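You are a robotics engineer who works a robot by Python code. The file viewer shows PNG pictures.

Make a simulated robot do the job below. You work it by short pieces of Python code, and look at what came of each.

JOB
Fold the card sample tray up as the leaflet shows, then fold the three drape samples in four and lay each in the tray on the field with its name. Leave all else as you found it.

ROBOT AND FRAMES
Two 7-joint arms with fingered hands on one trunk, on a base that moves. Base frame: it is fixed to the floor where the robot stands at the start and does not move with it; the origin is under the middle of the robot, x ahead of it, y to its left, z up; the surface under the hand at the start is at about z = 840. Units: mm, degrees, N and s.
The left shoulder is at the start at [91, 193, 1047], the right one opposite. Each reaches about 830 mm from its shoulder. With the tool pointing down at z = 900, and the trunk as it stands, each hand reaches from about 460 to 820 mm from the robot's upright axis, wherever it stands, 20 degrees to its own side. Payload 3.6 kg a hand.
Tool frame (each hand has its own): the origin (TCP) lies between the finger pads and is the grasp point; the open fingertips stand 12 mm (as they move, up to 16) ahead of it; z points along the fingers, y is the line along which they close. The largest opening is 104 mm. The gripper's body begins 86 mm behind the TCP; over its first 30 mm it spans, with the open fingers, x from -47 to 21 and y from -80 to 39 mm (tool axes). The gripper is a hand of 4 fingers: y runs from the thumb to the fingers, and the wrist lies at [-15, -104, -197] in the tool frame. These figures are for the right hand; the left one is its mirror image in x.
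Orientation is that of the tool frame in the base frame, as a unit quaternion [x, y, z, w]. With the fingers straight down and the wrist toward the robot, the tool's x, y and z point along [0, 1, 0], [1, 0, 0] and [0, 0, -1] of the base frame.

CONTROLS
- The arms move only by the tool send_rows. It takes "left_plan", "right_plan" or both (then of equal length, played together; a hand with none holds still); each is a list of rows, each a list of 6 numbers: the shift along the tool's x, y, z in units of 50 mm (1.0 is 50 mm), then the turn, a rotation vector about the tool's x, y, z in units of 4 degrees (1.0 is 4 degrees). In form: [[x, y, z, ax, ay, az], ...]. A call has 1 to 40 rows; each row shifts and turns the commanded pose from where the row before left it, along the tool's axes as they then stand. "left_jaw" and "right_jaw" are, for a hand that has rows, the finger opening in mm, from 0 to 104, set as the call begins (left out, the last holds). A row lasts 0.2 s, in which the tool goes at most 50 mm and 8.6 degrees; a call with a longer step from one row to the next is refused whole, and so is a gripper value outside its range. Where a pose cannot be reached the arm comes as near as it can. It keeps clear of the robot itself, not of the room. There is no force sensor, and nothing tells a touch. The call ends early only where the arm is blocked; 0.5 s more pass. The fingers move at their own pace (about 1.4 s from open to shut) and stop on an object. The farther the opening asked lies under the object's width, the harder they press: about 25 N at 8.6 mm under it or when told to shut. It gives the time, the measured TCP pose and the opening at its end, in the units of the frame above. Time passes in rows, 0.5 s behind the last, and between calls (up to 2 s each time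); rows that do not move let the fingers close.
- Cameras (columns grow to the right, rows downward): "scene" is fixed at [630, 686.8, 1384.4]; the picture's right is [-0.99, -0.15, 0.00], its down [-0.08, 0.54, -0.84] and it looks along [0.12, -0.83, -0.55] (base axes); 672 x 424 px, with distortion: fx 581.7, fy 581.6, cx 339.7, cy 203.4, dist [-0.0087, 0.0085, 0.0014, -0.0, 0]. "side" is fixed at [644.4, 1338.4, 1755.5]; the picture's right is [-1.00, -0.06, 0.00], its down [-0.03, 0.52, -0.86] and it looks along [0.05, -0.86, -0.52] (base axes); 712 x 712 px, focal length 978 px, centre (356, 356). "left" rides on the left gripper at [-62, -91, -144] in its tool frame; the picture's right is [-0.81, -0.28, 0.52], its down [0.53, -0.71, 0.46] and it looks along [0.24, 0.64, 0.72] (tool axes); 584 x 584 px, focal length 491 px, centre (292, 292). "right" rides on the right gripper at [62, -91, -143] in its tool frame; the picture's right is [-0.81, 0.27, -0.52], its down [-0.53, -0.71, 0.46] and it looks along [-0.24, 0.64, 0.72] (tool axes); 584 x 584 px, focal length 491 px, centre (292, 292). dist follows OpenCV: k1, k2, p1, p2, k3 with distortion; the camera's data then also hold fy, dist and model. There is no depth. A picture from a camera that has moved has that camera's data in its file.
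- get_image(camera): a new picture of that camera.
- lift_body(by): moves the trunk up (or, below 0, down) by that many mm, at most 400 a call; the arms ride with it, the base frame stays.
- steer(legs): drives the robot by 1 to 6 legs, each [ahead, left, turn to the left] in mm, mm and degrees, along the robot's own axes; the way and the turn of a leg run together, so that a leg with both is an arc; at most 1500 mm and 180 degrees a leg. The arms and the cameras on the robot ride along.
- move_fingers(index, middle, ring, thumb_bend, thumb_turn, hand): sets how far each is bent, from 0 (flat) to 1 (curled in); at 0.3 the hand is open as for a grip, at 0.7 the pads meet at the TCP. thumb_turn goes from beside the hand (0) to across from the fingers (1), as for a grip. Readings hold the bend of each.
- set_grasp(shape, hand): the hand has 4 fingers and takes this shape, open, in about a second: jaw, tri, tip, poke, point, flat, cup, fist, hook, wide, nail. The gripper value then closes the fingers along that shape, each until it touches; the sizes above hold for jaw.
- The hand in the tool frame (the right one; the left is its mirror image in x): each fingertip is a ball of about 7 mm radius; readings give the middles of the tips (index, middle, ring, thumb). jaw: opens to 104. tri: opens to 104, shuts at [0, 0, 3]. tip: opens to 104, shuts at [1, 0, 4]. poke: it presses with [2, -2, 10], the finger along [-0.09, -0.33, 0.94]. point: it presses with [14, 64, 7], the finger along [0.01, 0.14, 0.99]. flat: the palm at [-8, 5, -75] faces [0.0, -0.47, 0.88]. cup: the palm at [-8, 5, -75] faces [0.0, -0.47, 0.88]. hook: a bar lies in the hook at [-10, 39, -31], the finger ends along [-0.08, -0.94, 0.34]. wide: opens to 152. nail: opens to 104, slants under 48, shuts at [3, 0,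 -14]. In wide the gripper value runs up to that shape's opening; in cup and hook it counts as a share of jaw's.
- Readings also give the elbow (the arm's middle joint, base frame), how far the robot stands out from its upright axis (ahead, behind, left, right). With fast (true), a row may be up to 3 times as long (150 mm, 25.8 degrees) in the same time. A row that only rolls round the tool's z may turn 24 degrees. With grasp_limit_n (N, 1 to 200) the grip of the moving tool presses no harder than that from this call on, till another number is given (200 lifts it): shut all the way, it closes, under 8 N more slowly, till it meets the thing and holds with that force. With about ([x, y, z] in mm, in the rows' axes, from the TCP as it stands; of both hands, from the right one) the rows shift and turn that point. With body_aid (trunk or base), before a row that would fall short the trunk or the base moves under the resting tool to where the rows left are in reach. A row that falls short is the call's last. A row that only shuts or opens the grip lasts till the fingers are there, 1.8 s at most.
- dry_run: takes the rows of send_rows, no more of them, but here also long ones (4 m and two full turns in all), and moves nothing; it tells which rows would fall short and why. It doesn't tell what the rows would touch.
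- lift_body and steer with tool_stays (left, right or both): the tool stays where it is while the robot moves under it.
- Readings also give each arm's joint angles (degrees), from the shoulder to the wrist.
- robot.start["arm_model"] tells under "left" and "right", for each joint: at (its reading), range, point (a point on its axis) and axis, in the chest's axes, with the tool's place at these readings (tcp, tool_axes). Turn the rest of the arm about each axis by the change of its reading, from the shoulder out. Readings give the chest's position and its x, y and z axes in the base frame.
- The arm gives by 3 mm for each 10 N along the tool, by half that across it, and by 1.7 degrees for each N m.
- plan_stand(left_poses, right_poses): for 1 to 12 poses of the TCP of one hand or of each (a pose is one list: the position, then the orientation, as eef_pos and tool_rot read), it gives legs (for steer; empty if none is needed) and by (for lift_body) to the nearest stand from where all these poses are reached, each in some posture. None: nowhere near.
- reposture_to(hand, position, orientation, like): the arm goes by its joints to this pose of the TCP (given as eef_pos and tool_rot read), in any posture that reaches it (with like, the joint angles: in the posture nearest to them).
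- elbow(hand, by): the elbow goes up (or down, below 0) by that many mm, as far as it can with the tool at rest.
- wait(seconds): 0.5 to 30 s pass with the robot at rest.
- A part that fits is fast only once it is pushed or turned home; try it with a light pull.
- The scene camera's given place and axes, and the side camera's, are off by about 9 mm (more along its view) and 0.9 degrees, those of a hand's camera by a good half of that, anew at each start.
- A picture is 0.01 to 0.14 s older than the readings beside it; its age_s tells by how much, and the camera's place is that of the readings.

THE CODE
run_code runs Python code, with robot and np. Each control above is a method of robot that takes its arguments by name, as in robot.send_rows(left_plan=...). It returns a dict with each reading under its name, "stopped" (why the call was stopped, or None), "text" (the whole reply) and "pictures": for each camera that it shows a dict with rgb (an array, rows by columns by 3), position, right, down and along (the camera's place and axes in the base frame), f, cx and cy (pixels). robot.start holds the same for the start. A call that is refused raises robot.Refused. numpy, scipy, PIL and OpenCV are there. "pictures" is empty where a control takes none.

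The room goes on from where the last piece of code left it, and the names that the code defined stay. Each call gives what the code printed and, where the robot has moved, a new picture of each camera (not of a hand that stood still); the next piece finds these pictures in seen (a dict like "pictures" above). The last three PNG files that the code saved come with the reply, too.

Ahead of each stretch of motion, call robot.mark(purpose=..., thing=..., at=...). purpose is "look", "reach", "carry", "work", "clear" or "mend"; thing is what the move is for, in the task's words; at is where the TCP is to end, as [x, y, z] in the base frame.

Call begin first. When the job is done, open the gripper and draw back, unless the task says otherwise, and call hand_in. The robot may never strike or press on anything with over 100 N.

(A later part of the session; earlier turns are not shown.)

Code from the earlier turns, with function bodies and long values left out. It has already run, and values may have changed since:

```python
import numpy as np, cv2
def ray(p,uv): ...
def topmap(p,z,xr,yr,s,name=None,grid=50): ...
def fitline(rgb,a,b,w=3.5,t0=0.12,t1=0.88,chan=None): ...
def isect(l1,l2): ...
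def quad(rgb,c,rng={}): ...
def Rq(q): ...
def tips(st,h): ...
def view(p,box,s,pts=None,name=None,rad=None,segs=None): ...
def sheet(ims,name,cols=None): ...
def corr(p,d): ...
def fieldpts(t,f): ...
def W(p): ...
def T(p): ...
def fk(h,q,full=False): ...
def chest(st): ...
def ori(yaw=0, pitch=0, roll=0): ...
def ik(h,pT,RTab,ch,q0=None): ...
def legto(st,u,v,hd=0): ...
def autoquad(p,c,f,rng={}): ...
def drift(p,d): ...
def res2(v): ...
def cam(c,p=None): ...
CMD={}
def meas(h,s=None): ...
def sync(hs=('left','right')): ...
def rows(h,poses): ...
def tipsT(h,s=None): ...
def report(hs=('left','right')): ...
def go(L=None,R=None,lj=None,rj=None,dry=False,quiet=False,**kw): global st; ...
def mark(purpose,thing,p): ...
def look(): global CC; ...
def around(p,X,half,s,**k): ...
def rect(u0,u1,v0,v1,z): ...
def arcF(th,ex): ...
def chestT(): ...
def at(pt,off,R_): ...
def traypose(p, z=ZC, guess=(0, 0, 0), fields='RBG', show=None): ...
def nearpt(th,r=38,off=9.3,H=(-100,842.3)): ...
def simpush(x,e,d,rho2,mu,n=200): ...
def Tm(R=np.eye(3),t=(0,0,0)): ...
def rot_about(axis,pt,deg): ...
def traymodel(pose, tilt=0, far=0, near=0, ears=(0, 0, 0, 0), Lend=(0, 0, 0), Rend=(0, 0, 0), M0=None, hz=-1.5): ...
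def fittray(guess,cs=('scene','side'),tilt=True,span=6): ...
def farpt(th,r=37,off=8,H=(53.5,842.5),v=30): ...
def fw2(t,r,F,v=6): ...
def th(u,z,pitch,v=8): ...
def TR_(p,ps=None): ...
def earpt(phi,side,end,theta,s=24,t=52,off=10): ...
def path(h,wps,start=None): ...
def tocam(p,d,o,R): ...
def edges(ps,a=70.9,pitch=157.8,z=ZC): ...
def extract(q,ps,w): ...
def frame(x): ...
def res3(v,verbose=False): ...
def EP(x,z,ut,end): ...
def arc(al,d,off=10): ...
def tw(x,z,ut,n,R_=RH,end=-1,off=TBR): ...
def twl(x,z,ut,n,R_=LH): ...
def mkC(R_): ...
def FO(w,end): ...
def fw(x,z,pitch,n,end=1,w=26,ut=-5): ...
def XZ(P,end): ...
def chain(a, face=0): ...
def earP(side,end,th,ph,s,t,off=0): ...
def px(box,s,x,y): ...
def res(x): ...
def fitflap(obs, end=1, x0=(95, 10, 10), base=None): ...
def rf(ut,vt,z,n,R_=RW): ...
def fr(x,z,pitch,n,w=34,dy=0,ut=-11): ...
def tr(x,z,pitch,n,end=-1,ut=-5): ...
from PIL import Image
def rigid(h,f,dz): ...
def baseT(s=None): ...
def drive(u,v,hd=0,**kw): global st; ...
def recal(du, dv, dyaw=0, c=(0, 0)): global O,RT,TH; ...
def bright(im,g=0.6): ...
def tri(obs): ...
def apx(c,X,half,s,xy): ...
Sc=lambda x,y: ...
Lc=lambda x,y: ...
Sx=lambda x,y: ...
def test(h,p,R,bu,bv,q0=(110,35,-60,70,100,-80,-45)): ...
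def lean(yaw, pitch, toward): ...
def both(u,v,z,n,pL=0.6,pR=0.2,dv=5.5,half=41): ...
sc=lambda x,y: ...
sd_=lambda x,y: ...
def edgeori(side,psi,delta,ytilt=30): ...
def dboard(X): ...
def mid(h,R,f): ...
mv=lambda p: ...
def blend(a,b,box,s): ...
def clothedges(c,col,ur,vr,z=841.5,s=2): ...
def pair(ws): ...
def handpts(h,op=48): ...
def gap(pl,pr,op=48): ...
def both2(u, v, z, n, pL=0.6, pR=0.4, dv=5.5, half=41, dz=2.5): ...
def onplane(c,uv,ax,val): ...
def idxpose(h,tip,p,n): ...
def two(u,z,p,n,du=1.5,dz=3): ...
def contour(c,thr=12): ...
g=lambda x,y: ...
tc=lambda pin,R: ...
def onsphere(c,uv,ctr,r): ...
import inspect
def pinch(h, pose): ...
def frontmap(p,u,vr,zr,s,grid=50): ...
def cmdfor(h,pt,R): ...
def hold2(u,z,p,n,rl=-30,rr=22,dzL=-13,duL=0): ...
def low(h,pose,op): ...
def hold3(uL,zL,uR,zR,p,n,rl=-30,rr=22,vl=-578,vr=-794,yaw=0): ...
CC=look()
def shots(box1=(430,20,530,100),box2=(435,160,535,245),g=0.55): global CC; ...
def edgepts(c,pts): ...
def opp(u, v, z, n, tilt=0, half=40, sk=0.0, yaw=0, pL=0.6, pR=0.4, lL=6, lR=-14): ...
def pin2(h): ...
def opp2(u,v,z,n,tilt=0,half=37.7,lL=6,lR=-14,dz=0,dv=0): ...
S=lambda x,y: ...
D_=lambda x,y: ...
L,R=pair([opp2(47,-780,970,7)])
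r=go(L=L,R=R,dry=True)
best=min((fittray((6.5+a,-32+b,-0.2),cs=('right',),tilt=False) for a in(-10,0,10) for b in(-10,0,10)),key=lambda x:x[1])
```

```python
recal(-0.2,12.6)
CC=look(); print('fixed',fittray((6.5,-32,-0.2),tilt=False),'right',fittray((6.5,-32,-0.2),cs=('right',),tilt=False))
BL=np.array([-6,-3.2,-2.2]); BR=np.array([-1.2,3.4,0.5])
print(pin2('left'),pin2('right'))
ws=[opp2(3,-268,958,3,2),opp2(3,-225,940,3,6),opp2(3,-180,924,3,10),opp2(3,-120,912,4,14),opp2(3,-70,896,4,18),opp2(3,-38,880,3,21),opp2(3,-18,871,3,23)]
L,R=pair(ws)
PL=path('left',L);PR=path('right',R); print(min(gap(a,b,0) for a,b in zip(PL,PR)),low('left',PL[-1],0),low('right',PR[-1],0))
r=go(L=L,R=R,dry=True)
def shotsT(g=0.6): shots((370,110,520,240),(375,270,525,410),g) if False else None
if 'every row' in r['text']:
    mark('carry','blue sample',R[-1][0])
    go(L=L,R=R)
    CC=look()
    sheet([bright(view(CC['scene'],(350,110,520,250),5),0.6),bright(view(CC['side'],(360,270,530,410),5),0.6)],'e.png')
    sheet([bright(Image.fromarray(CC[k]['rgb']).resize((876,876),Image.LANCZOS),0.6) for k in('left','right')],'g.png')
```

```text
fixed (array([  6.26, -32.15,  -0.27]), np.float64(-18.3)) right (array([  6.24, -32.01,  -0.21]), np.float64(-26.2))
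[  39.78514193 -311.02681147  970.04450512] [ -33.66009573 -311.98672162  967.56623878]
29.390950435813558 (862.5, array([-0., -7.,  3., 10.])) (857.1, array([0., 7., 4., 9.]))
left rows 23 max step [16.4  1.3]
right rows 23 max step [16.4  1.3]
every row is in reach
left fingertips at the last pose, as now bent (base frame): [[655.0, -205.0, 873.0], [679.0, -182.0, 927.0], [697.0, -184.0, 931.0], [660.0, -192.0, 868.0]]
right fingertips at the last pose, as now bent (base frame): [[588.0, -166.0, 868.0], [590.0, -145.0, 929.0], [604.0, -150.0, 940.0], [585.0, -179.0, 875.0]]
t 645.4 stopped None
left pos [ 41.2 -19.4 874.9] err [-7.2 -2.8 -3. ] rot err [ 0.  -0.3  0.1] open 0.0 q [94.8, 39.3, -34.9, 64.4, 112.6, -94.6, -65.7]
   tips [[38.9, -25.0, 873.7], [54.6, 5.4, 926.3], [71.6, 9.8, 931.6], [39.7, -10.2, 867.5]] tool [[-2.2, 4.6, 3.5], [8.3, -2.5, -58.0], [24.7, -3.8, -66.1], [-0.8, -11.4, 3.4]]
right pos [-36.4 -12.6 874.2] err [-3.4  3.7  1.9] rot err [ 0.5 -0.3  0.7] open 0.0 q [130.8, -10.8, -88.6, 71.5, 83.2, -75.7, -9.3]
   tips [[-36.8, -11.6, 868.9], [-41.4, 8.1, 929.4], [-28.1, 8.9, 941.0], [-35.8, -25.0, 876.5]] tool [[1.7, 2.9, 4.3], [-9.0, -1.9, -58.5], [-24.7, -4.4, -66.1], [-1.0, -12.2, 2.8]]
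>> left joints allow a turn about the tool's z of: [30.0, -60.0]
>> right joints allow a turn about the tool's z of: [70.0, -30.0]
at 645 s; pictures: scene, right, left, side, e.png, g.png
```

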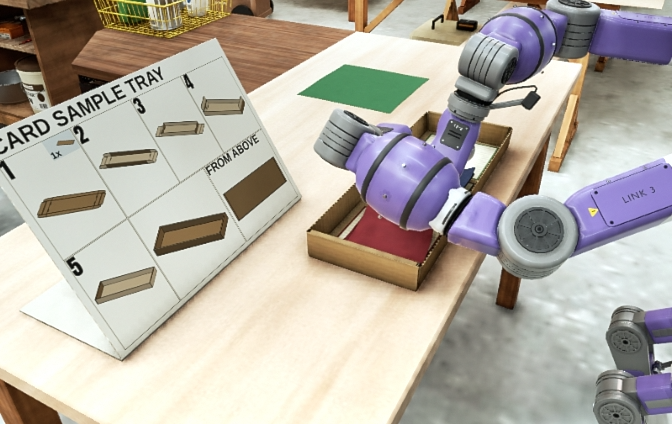

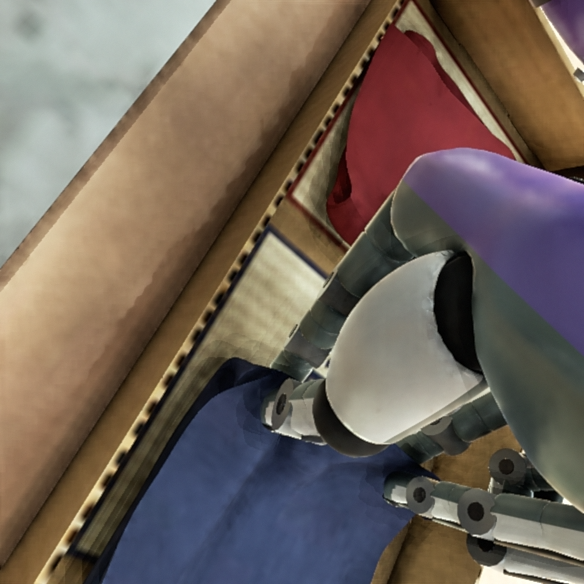

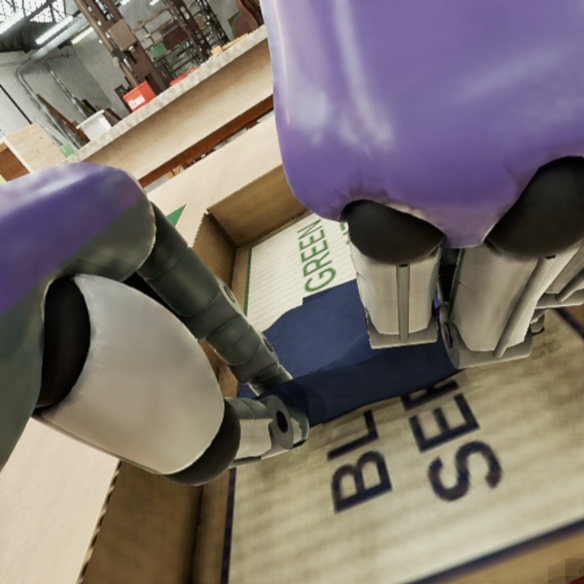

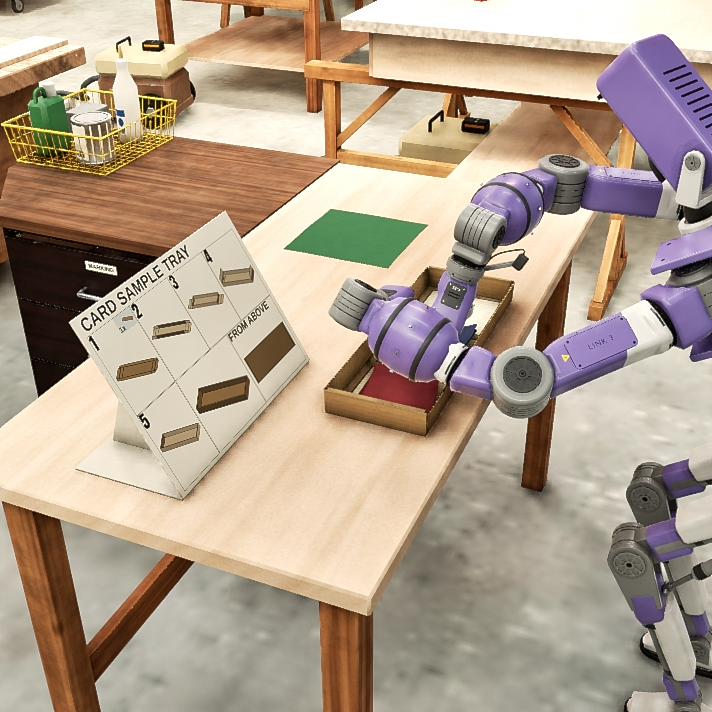

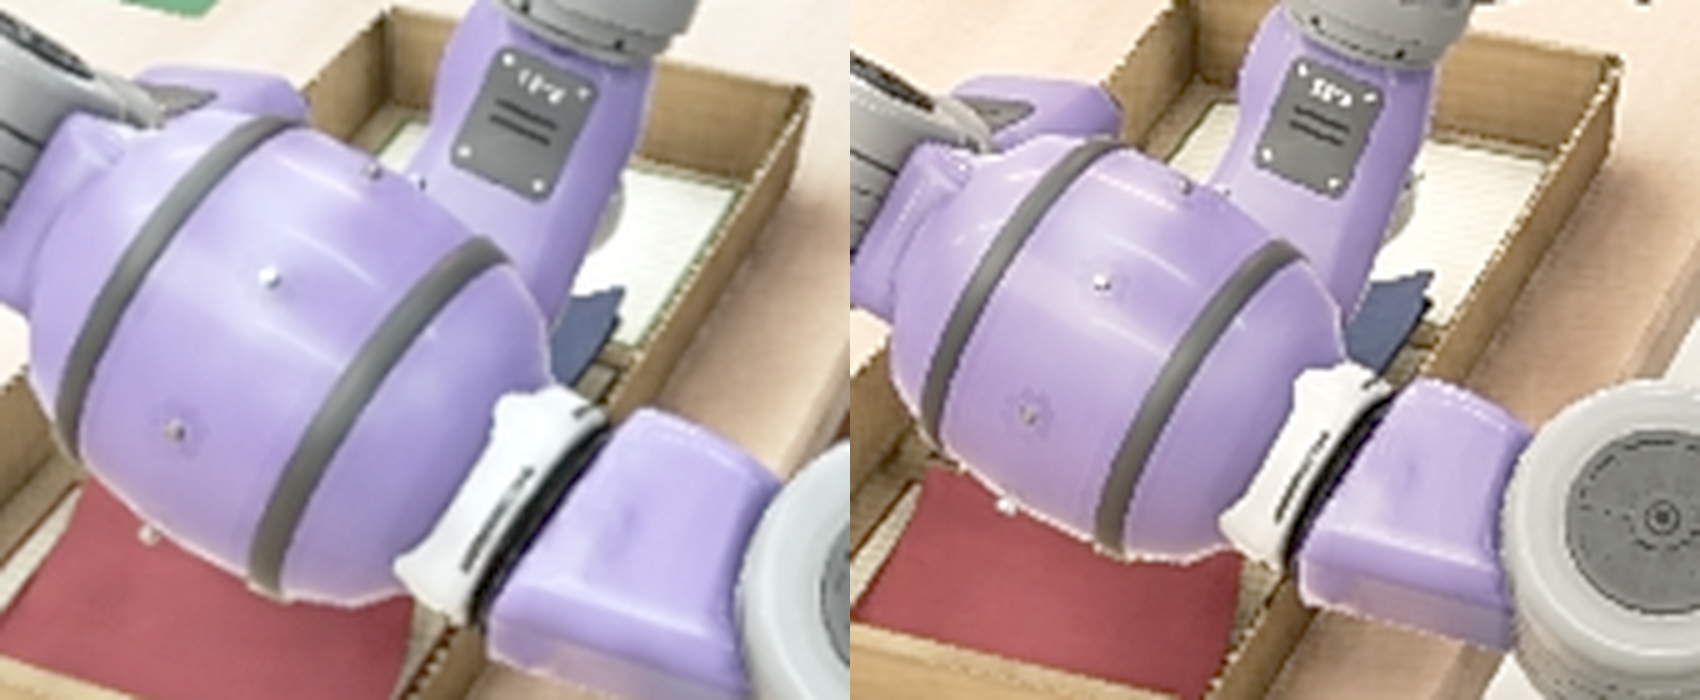

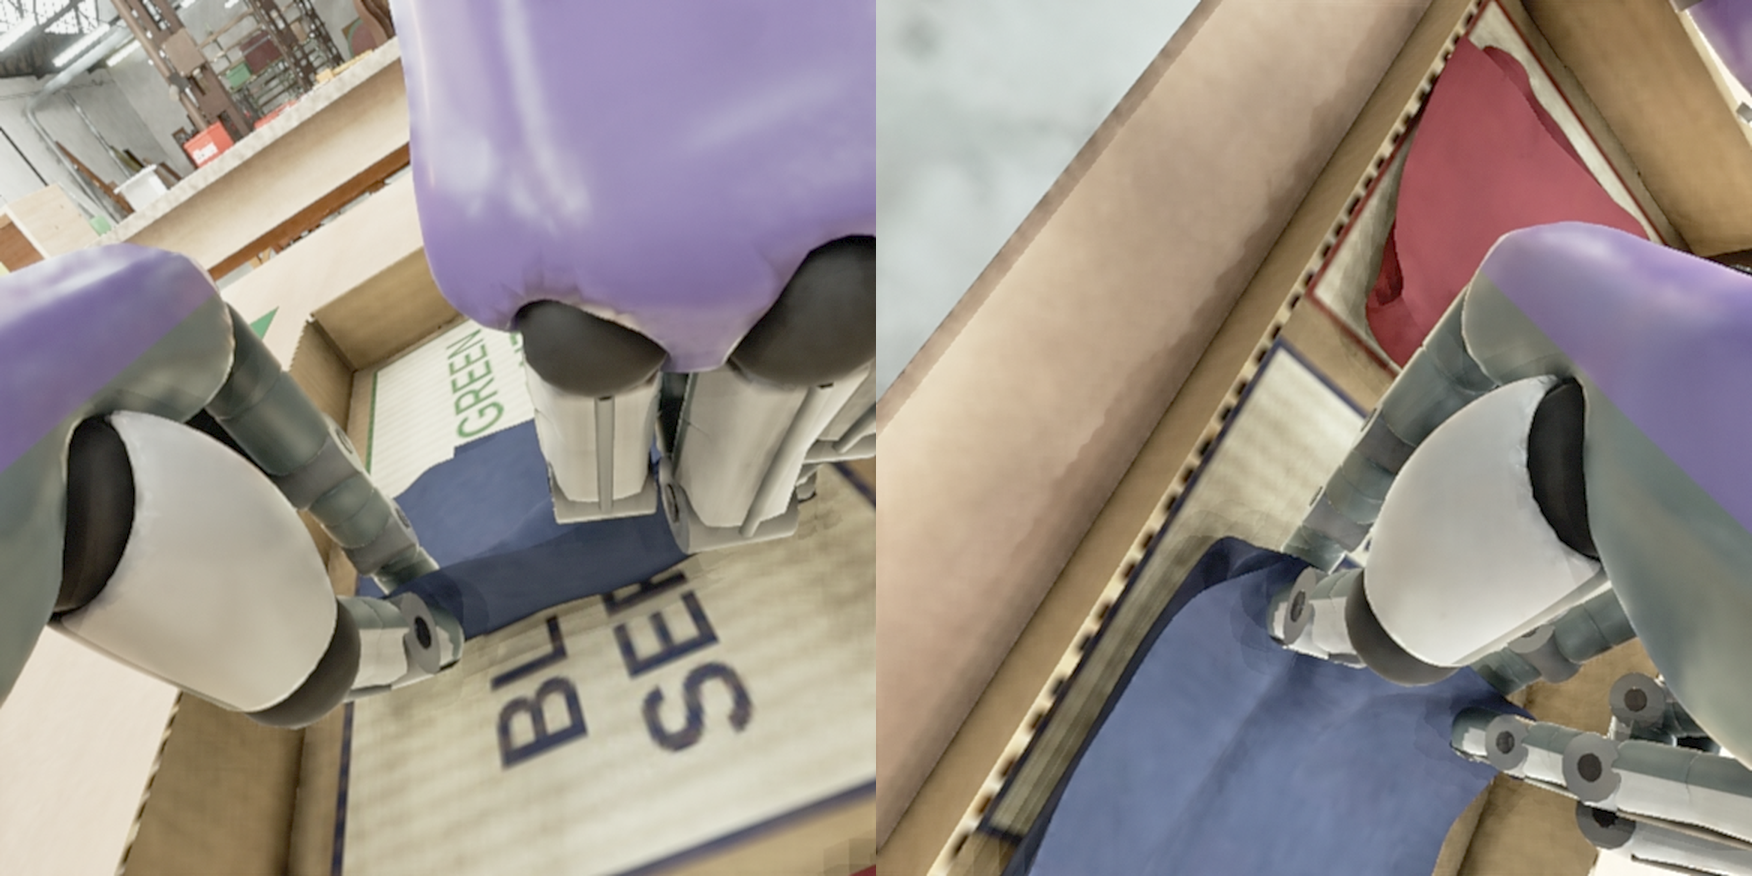

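```python
sheet([bright(topmap(CC[k],z,(-110,130),(-200,110),2.5),0.6) for k,z in (('left',850),('right',850),('scene',850),('side',850))],'e.png',2)
print(tri([(CC['scene'],(350+622/5-.5,110+288/5-.5)),(CC['side'],(360+(1428-850)/5-.5,270+272/5-.5))]))
for z in (846,855,865): print(z,onplane('left',(303,297),2,z),onplane('left',(266,330),2,z),onplane('left',(355,280),2,z),onplane('scene',(350+622/5-.5,110+288/5-.5),2,z))
```

```text
(array([-64.6, -86.7, 884.1]), [0.1, 0.1])
846 [  33.7 -128.2  846. ] [  58.6 -114.2  846. ] [   2.3 -117.1  846. ] [ -48.1 -155.4  846. ]
855 [  30. -111.  855.] [ 53.1 -98.  855. ] [ 8.000e-01 -1.006e+02  8.550e+02] [ -52.  -139.3  855. ]
865 [ 25.8 -91.8 865. ] [ 47.  -79.9 865. ] [ -0.9 -82.3 865. ] [ -56.3 -121.3  865. ]
at 645 s; pictures: e.png
```

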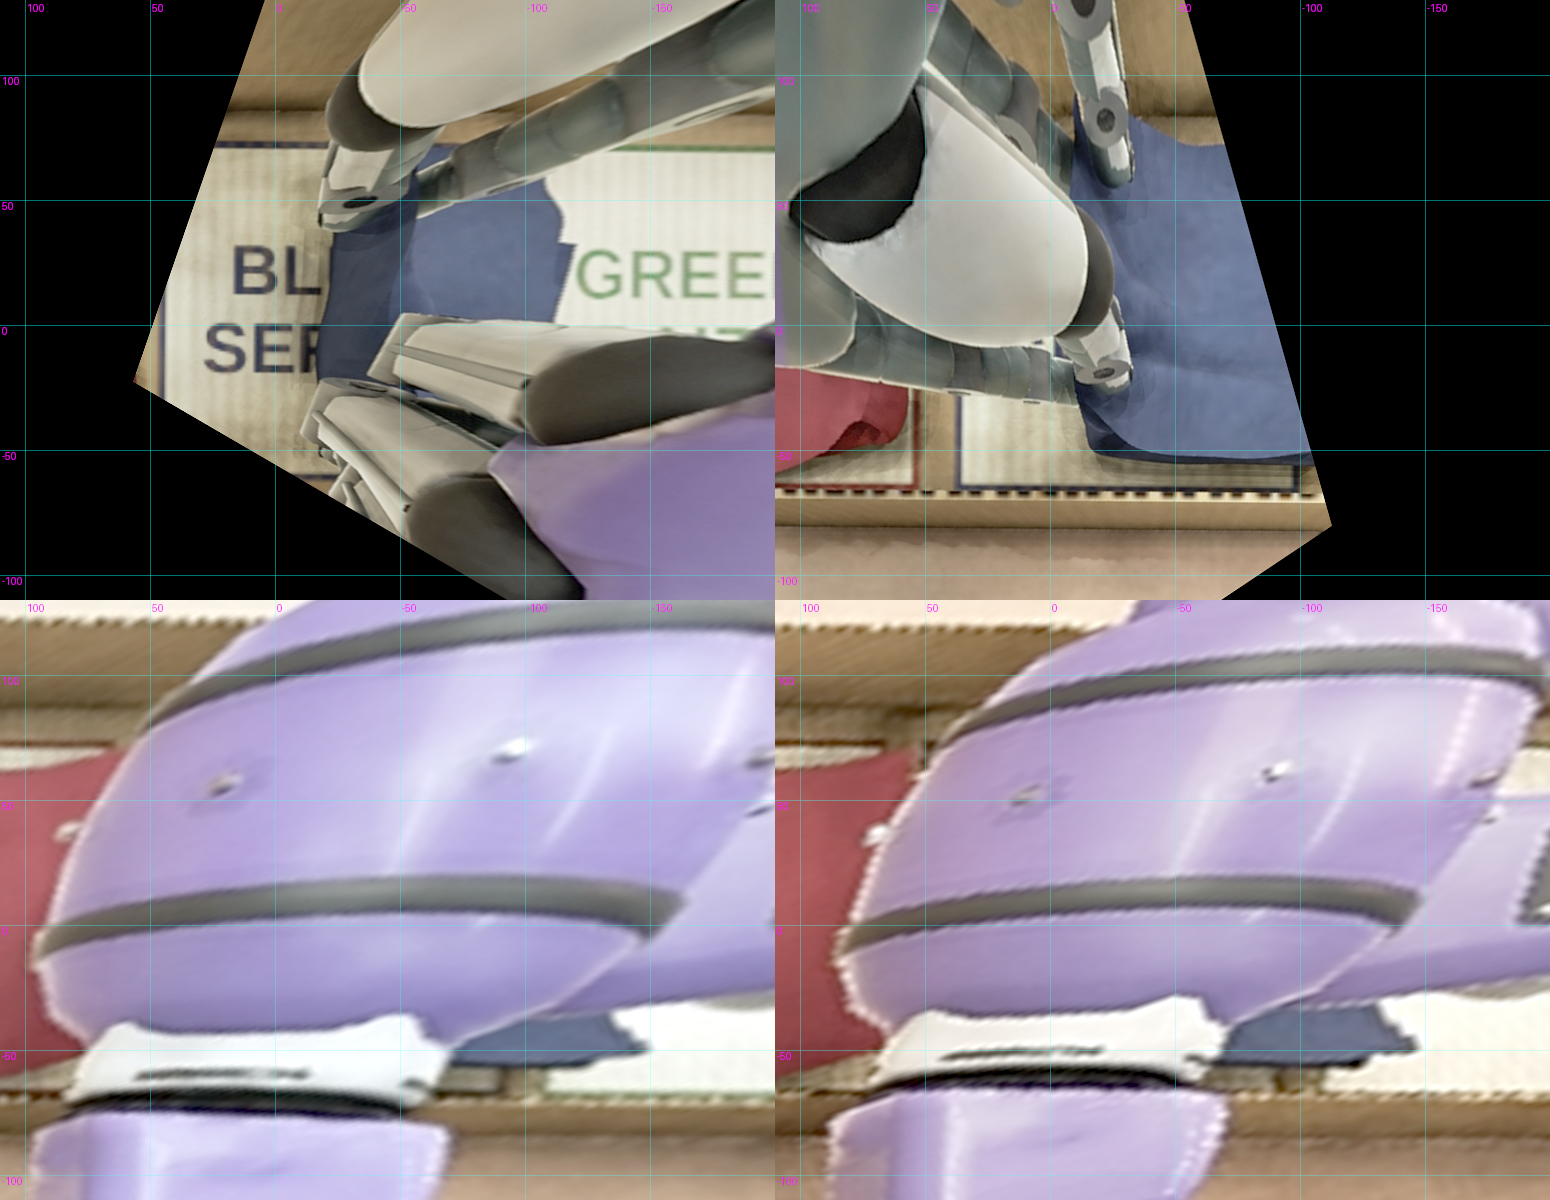

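```python
L,R=pair([opp2(3.5,5,869,4,25)])
r=go(L=L,R=R,dry=True)
L2,R2=pair([opp2(3.5,17,869.5,3,22)])
print(low('left',L2[0][:2],30),low('right',R2[0][:2],30))
def shotsT():
    global CC
    CC=look()
    sheet([bright(view(CC['scene'],(350,110,520,250),5),0.6),bright(view(CC['side'],(360,270,530,410),5),0.6)],'e.png')
    sheet([bright(Image.fromarray(CC[k]['rgb']).resize((876,876),Image.LANCZOS),0.6) for k in('left','right')],'g.png')
if 'every row' in r['text']:
    go(L=L,R=R,quiet=True)
    mark('clear','blue sample',R2[-1][0])
    go(L=L2,R=R2,lj=30,rj=30)
    shotsT()
```

```text
left rows 4 max step [6.7 0.5]
right rows 4 max step [6.7 0.5]
every row is in reach
left fingertips at the last pose, as now bent (base frame): [[663.0, -184.0, 872.0], [688.0, -159.0, 924.0], [707.0, -160.0, 928.0], [669.0, -170.0, 866.0]]
right fingertips at the last pose, as now bent (base frame): [[596.0, -144.0, 866.0], [599.0, -122.0, 926.0], [613.0, -126.0, 937.0], [593.0, -157.0, 874.0]]
(855.5, array([ -0., -22.,   3.,  10.])) (850.2, array([ 0., 22.,  4.,  9.]))
t 647.8 stopped None
left pos [ 41.7  16.7 872.9] err [-7.2 -1.6 -3.5] rot err [-0.3 -0.3  0.1] open 29.5 q [96.2, 40.7, -34.2, 59.2, 112.1, -98.8, -69.9]
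   tips [[41.9, -6.4, 878.4], [54.5, 39.0, 915.5], [71.0, 44.2, 918.4], [40.7, 36.6, 861.1]] tool [[-0.3, 23.5, 3.6], [8.6, -4.2, -48.8], [24.7, -7.3, -54.9], [0.2, -22.9, 3.5]]
right pos [-36.8  24.4 870.7] err [-4.3  5.8 -0.2] rot err [ 0.2 -0.3  0.5] open 28.1 q [130.0, -17.8, -88.1, 62.3, 82.7, -75.1, -11.5]
   tips [[-34.0, 43.3, 859.4], [-39.3, 38.9, 917.1], [-25.5, 39.0, 928.9], [-38.4, 2.0, 876.2]] tool [[-0.1, 21.9, 3.8], [-9.2, -3.6, -47.7], [-25.4, -6.6, -55.1], [0.3, -22.9, 3.0]]
>> left joints allow a turn about the tool's z of: [30.0, -60.0]
>> right joints allow a turn about the tool's z of: [40.0, -10.0]
at 648 s; pictures: scene, right, left, side, e.png, g.png
```

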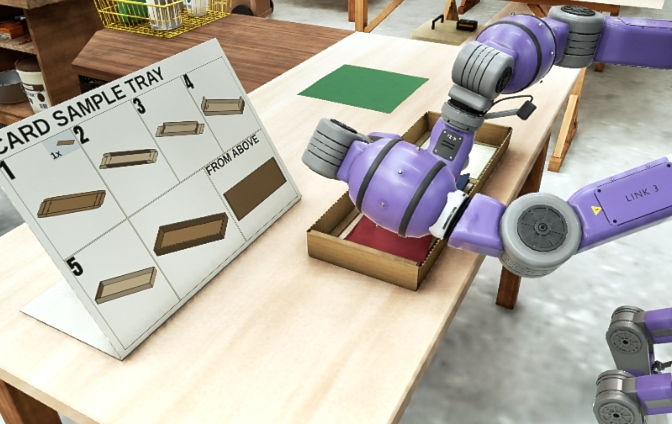

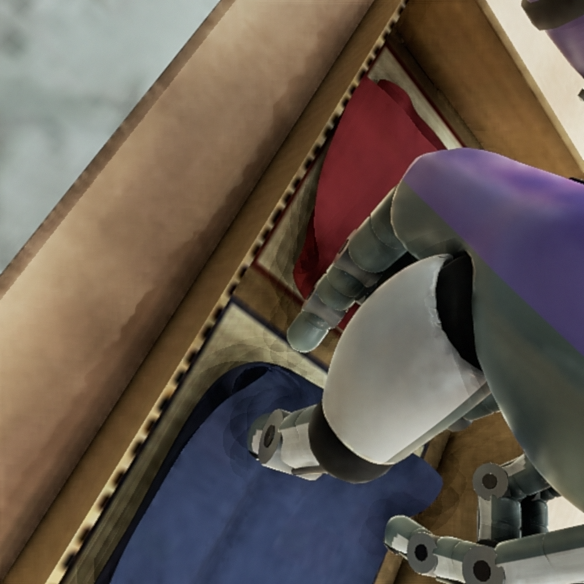

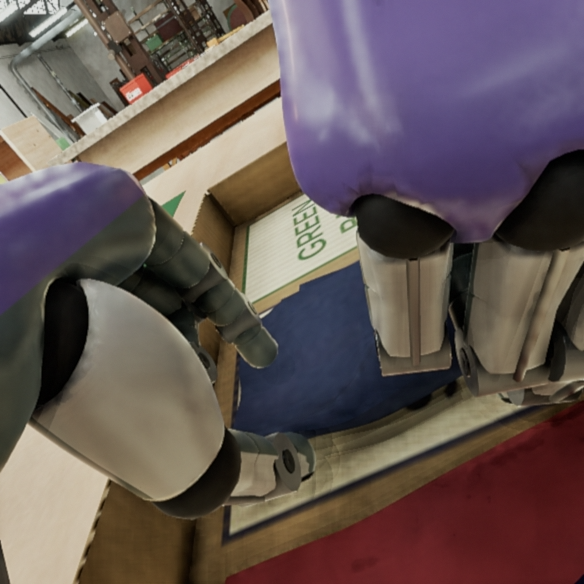

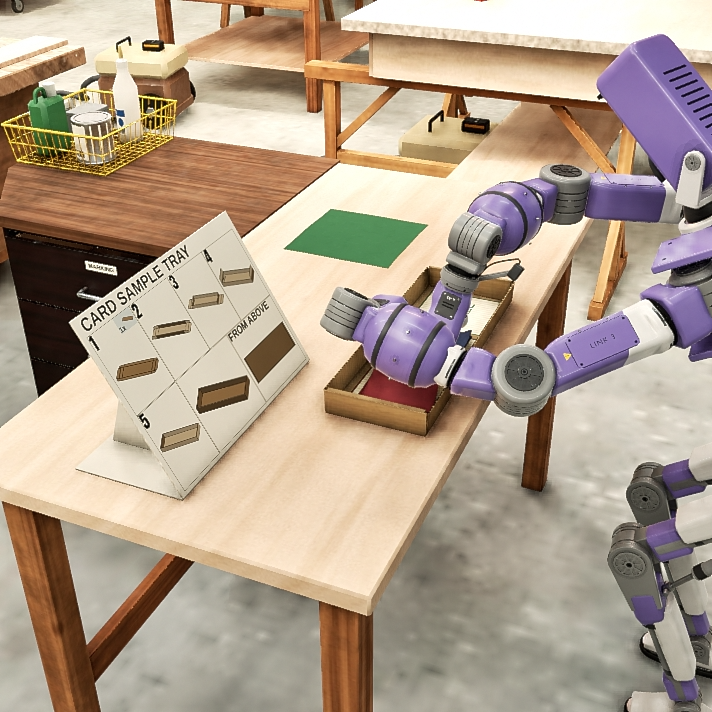

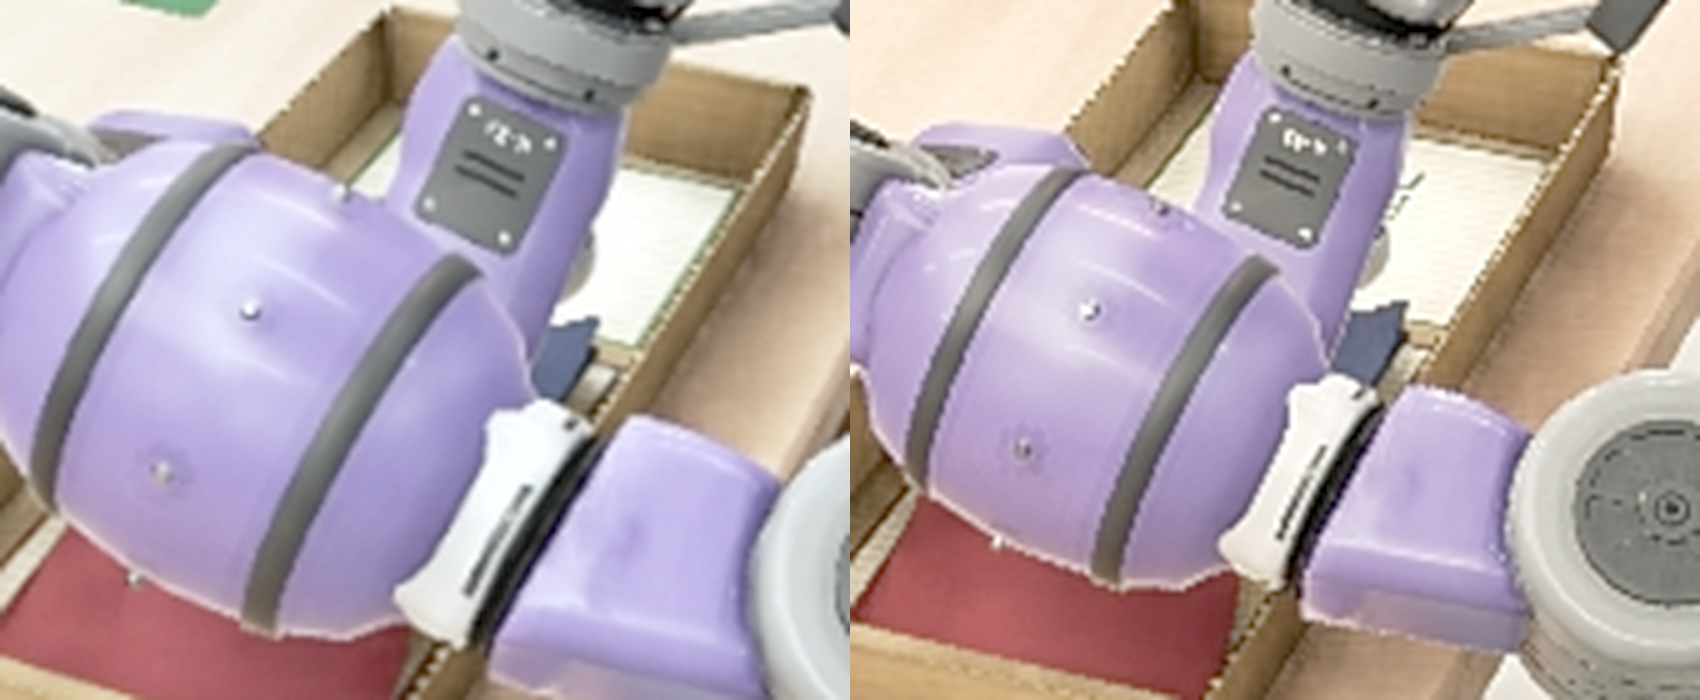

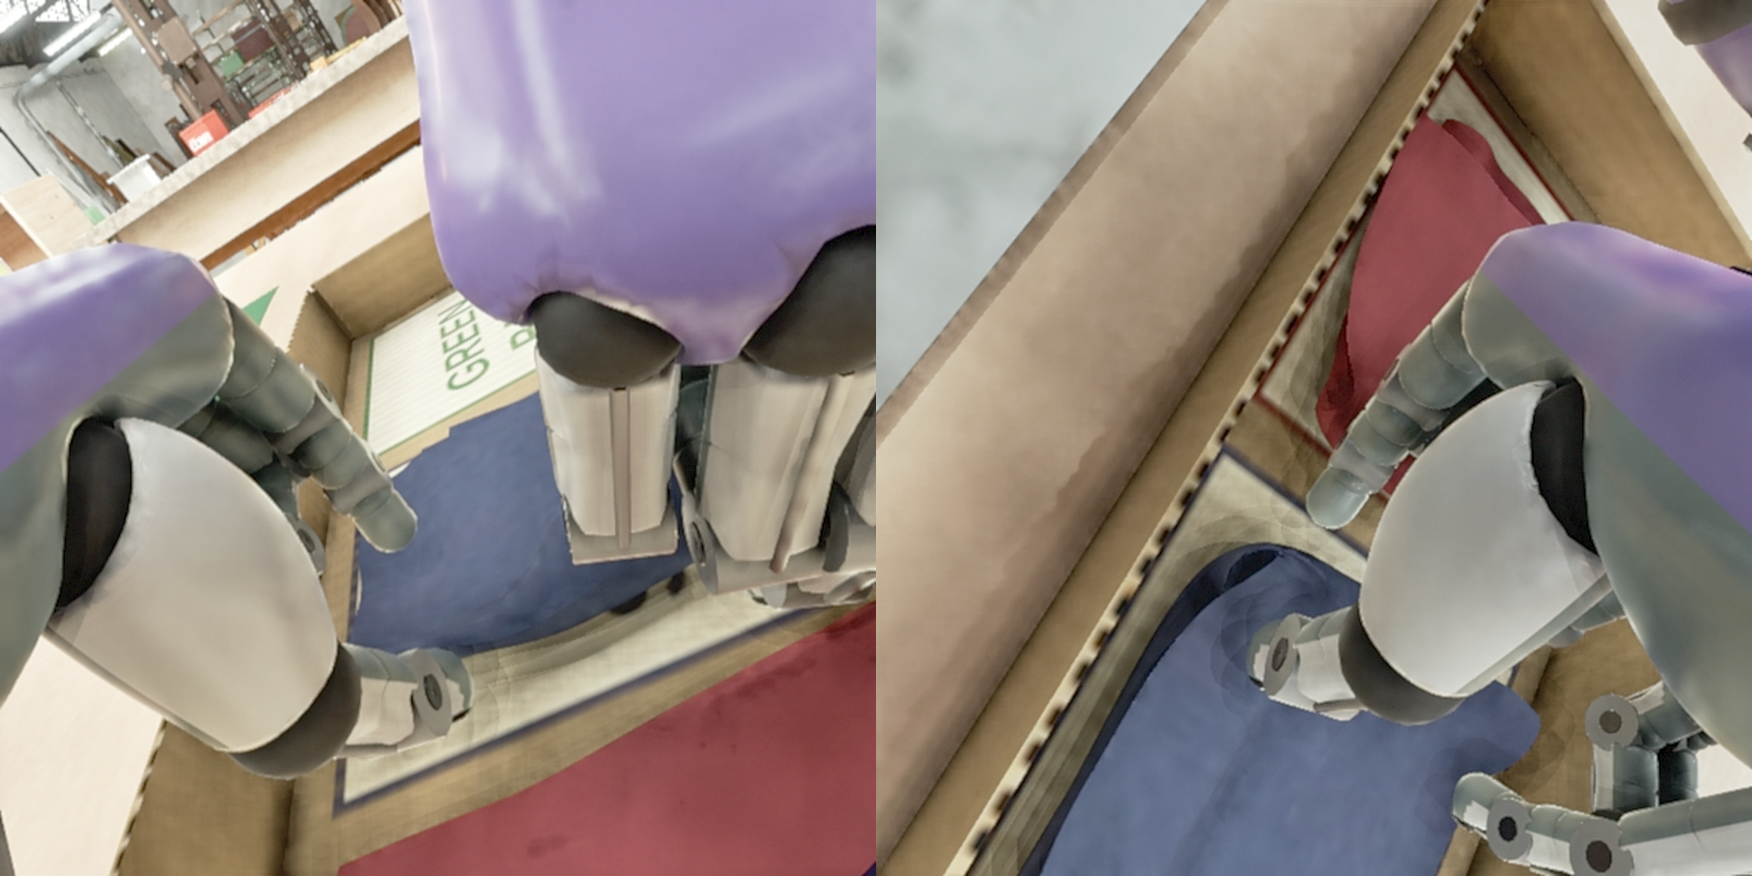

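```python
tL=(np.array([72,-132,955.]),ori(0,-5,-10)); tR=(np.array([70,-282,955.]),ori(0,-5,10))
L=[(CMD['left'][0]+[0,3,34],mid('left',lean(-90,0,6),0.25),3),(np.array([62,-10,940.]),mid('left',tL[1],0.22),3),(np.array([72,-75,955.]),mid('left',tL[1],0.62),5),(tL[0],tL[1],5)]
R=[(CMD['right'][0]+[0,2,34],mid('right',lean(90,0,-14),0.25),3),(np.array([-38,-35,945.]),mid('right',tR[1],0.2),3),(np.array([-15,-170,958.]),mid('right',tR[1],0.6),5),(tR[0],tR[1],5)]
PL=path('left',L);PR=path('right',R); print([int(gap(a,b,56)) for a,b in zip(PL,PR)]); print([low('left',a,30)[0] for a in PL],[low('right',a,30)[0] for a in PR])
r=go(L=L,R=R,dry=True)
for bu in (-450,-470):
  for (u,z,p) in ((325,852,0.6),(250,980,-15),(180,950,-25),(95,878,-35),(80,878,-35)):
    print(bu,u,p,test('left',np.array([u,-369,z]),ori(0,p,-10),bu,-444,q0=(110,35,-60,80,70,-70,50)),test('right',np.array([u,-519,z]),ori(0,p,10),bu,-444,q0=(110,35,-60,80,70,-70,50)))
```

```text
[32, 32, 33, 30, 36, 40, 43, 47, 52, 62, 74, 78, 78, 62, 49, 37]
[865.6, 878.7, 891.4, 902.3, 912.9, 920.1, 925.2, 929.8, 933.6, 936.3, 937.6, 938.2, 938.7, 939.2, 939.7, 940.1] [859.9, 872.7, 886.1, 901.2, 917.0, 927.0, 932.4, 937.0, 940.7, 943.3, 944.7, 944.3, 943.1, 941.9, 940.8, 940.1]
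left rows 16 max step [17.5  7. ]
right rows 16 max step [31.9  7.5]
every row is in reach
left fingertips at the last pose, as now bent (base frame): [[663.0, -325.0, 951.0], [639.0, -298.0, 998.0], [642.0, -281.0, 1001.0], [620.0, -310.0, 947.0]]
right fingertips at the last pose, as now bent (base frame): [[618.0, -459.0, 952.0], [583.0, -466.0, 999.0], [575.0, -481.0, 1003.0], [576.0, -444.0, 949.0]]
-450 325 0.6 ([117, 9, -64, 37, 57, -61, 29], 0.0, 32) ([117, 10, -64, 38, 57, -61, 29], 0.0, 33)
-450 250 -15 ([119, 30, -64, 88, 47, -73, 55], 0.0, 42) ([119, 30, -64, 88, 47, -73, 56], 0.0, 42)
-450 180 -25 ([111, 41, -66, 115, 31, -75, 71], 0.0, 29) ([111, 41, -66, 115, 31, -75, 71], 0.0, 29)
-450 95 -35 ([76, 41, -53, 136, -1, -79, 69], 0.0, 8) ([76, 41, -53, 136, -2, -79, 69], 0.0, 8)
-450 80 -35 ([74, 41, -52, 139, -3, -81, 68], 0.0, 5) ([73, 41, -52, 139, -3, -81, 68], 0.0, 5)
-470 325 0.6 ([122, -2, -62, 11, 63, -54, 15], 3.0, 9) ([122, -2, -60, 11, 61, -54, 15], 2.6, 9)
-470 250 -15 ([119, 27, -63, 81, 47, -71, 51], 0.0, 44) ([119, 27, -63, 82, 47, -71, 52], 0.0, 44)
-470 180 -25 ([110, 39, -65, 110, 31, -73, 68], 0.0, 34) ([110, 39, -65, 110, 31, -73, 68], 0.0, 34)
-470 95 -35 ([77, 40, -52, 132, 0, -76, 68], 0.0, 12) ([77, 40, -53, 132, 0, -77, 68], 0.0, 12)
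-470 80 -35 ([76, 41, -53, 135, -1, -78, 68], 0.0, 9) ([77, 41, -54, 135, -1, -79, 70], 0.0, 9)
at 648 s; pictures: scene, side
```

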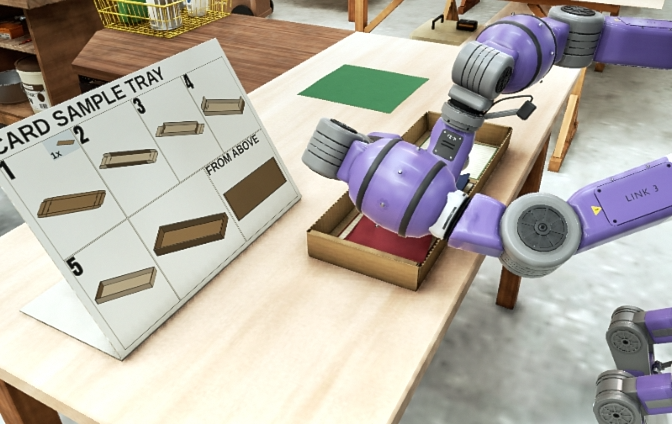

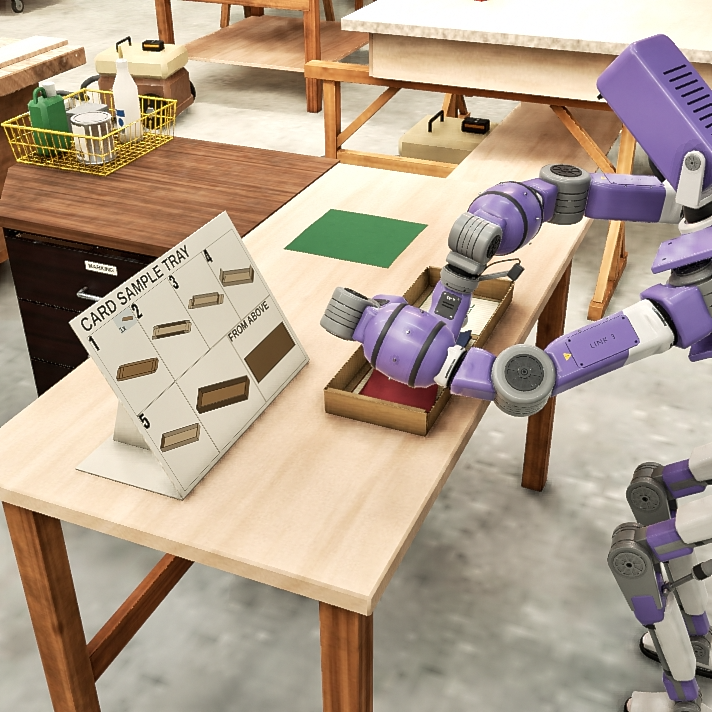

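```python
mark('clear','blue sample',tR[0])
go(L=L,R=R)
CC=look()
sheet([bright(view(CC['scene'],(300,110,520,300),4),0.7),bright(view(CC['side'],(320,260,530,440),4),0.7)],'e.png')
sheet([bright(topmap(CC[k],850,(-110,130),(-300,230),2),0.6) for k in ('scene','side')],'h.png',1)
```

```text
t 651.7 stopped None
left pos [  65.4 -134.6  952.5] err [-6.6 -2.6 -2.5] rot err [-0.1 -0.6  0.1] open 29.3 q [110.5, 34.4, -54.3, 108.4, 50.2, -92.0, 62.4]
   tips [[88.0, -135.2, 951.1], [57.1, -117.7, 995.8], [53.3, -100.7, 1001.3], [43.0, -135.0, 946.8]] tool [[0.0, 22.3, 3.6], [9.0, -4.0, -46.2], [24.7, -7.3, -54.9], [0.2, -22.9, 3.5]]
right pos [  68.9 -275.8  954.6] err [-1.1  6.2 -0.4] rot err [ 0.5 -0.1  0.8] open 28.7 q [134.6, 39.5, -85.4, 105.4, 64.5, -72.4, 71.7]
   tips [[91.0, -274.9, 952.8], [61.1, -293.2, 999.1], [58.4, -310.9, 1003.4], [46.3, -275.2, 949.7]] tool [[-0.1, 21.9, 3.8], [-8.8, -4.0, -47.4], [-25.4, -6.6, -55.1], [0.3, -22.9, 3.0]]
>> left joints allow a turn about the tool's z of: [140.0, -140.0]
>> right joints allow a turn about the tool's z of: [130.0, -140.0]
at 652 s; pictures: scene, right, left, side, e.png, h.png
```

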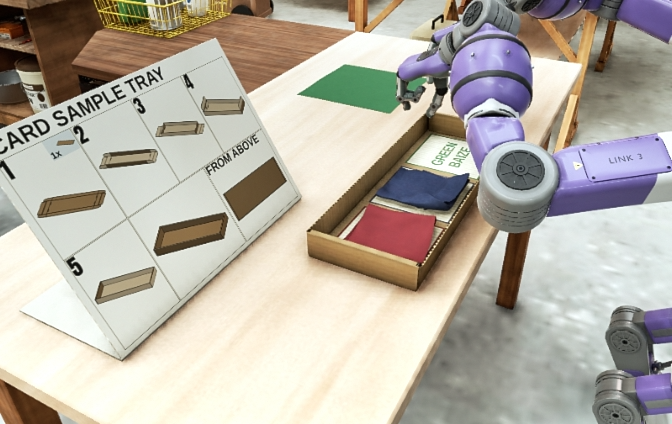

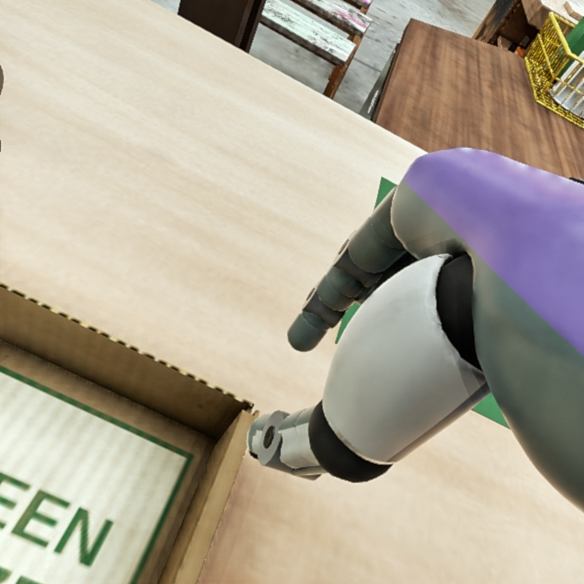

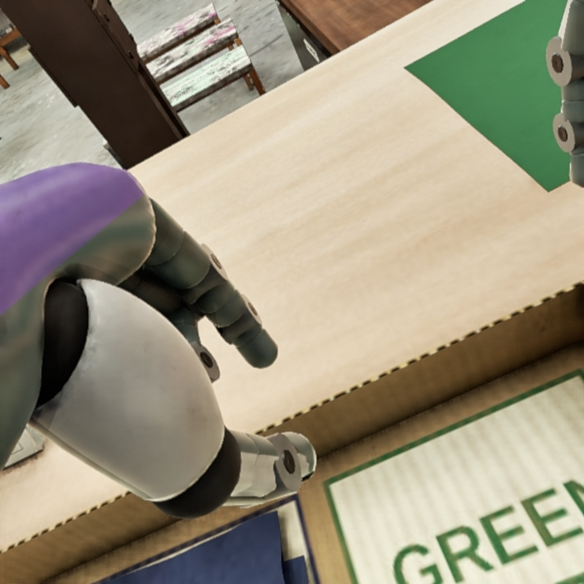

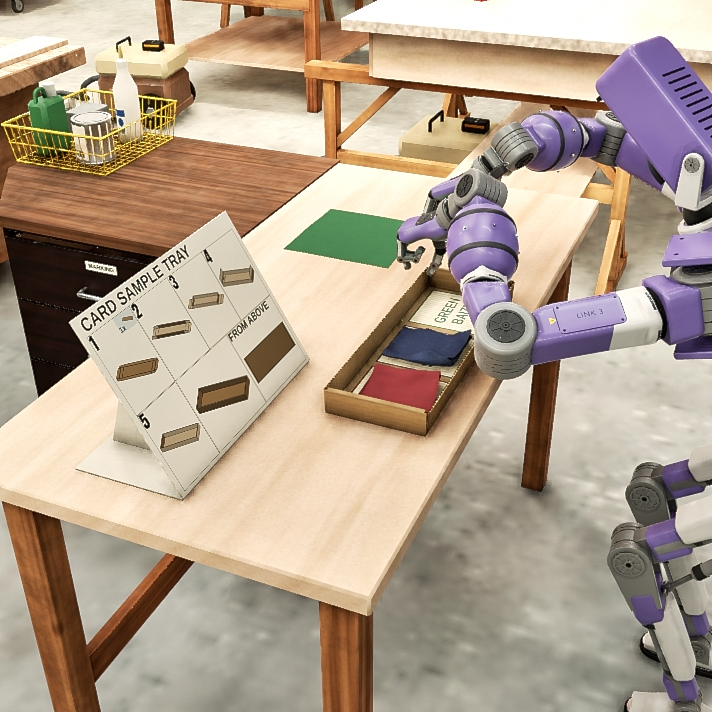

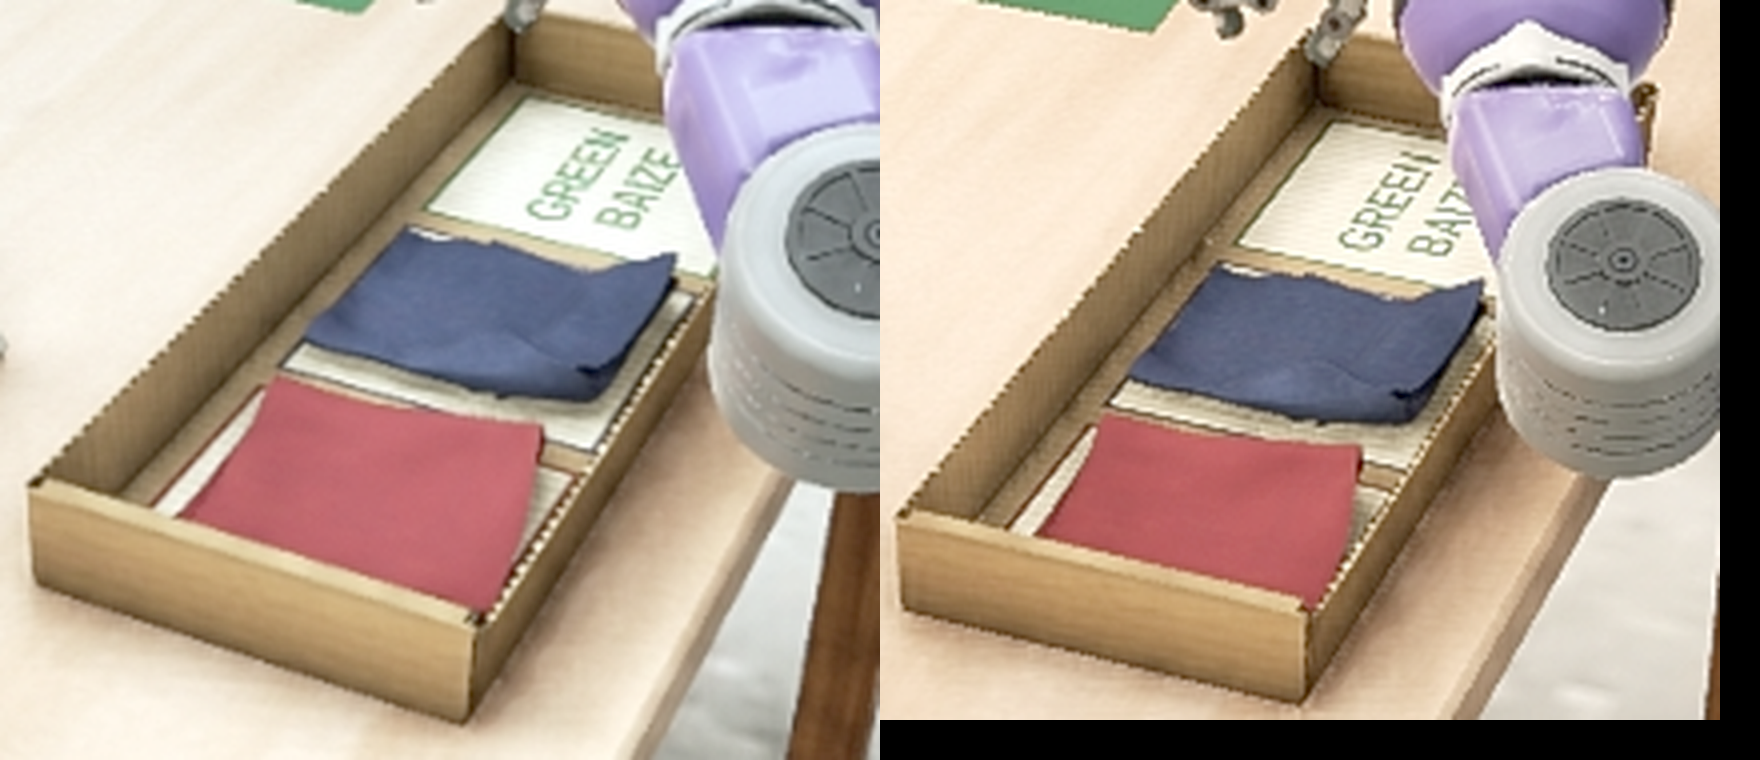

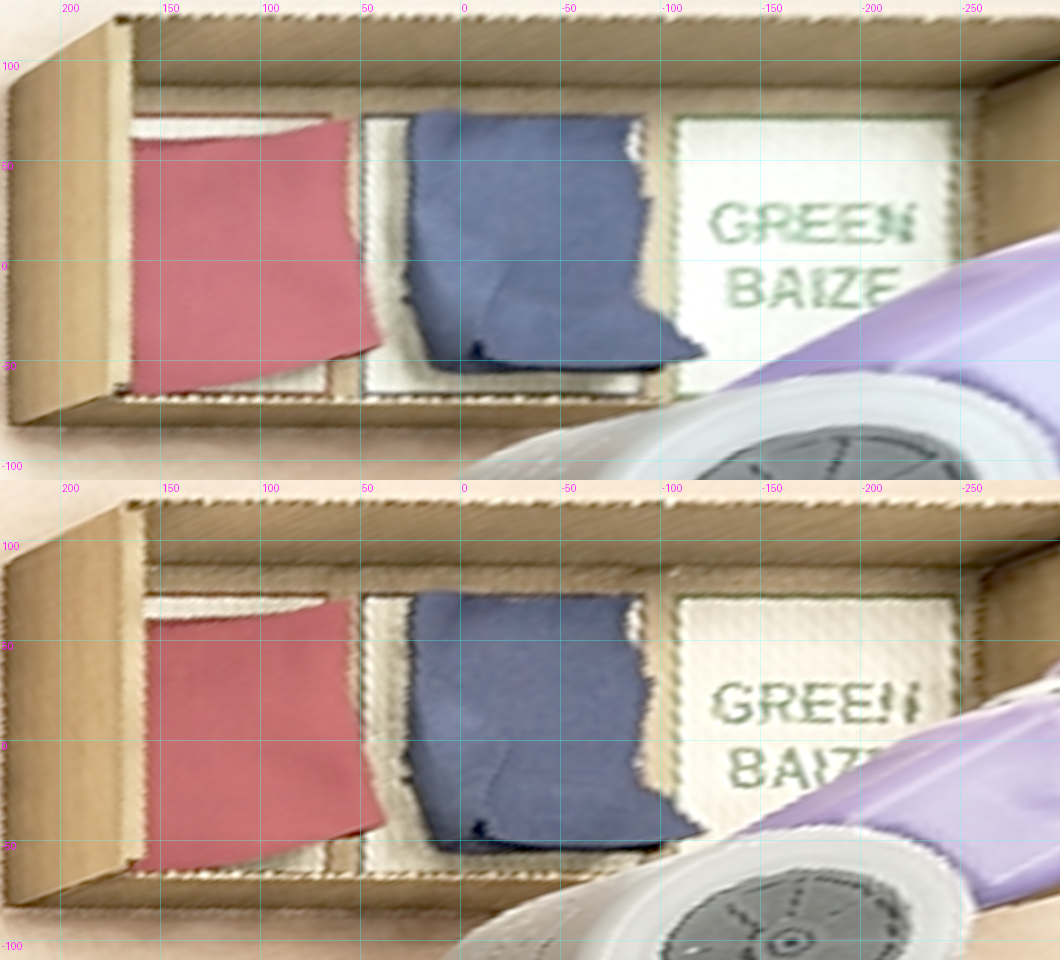

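```python
mark('reach','green sample',(325,-519,852))
drive(-448,-446,0)
CC=look()
sheet([topmap(CC[k],841.5,(150,490),(-620,-270),2) for k in ('left','right','scene','side')],'e.png',2)
```

```text
leg [  87.5 -239.1    0.7]
(array([-442.47831891, -437.52205549]), np.float64(0.06419277640818777))
t 654.2 stopped None
left pos [ 151.7 -367.3  953.8] err [-6.6 -2.6 -2.5] rot err [-0.1 -0.6  0.1] open 29.3 q [110.5, 34.4, -54.3, 108.4, 50.2, -92.0, 62.3]
   tips [[174.2, -367.8, 952.4], [143.4, -350.3, 997.1], [139.5, -333.4, 1002.5], [129.2, -367.9, 948.1]] tool [[0.0, 22.3, 3.6], [9.0, -4.0, -46.2], [24.7, -7.3, -54.9], [0.2, -22.9, 3.5]]
right pos [ 158.3 -507.8  954.1] err [-1.2  6.2 -0.4] rot err [ 0.5 -0.1  0.8] open 28.7 q [134.6, 39.5, -85.4, 105.4, 64.5, -72.4, 71.7]
   tips [[180.4, -506.7, 952.3], [150.7, -525.4, 998.5], [148.2, -543.2, 1002.8], [135.7, -507.5, 949.2]] tool [[-0.1, 21.9, 3.8], [-8.8, -4.0, -47.4], [-25.4, -6.6, -55.1], [0.3, -22.9, 3.0]]
at 654 s; pictures: scene, right, left, side, e.png
```

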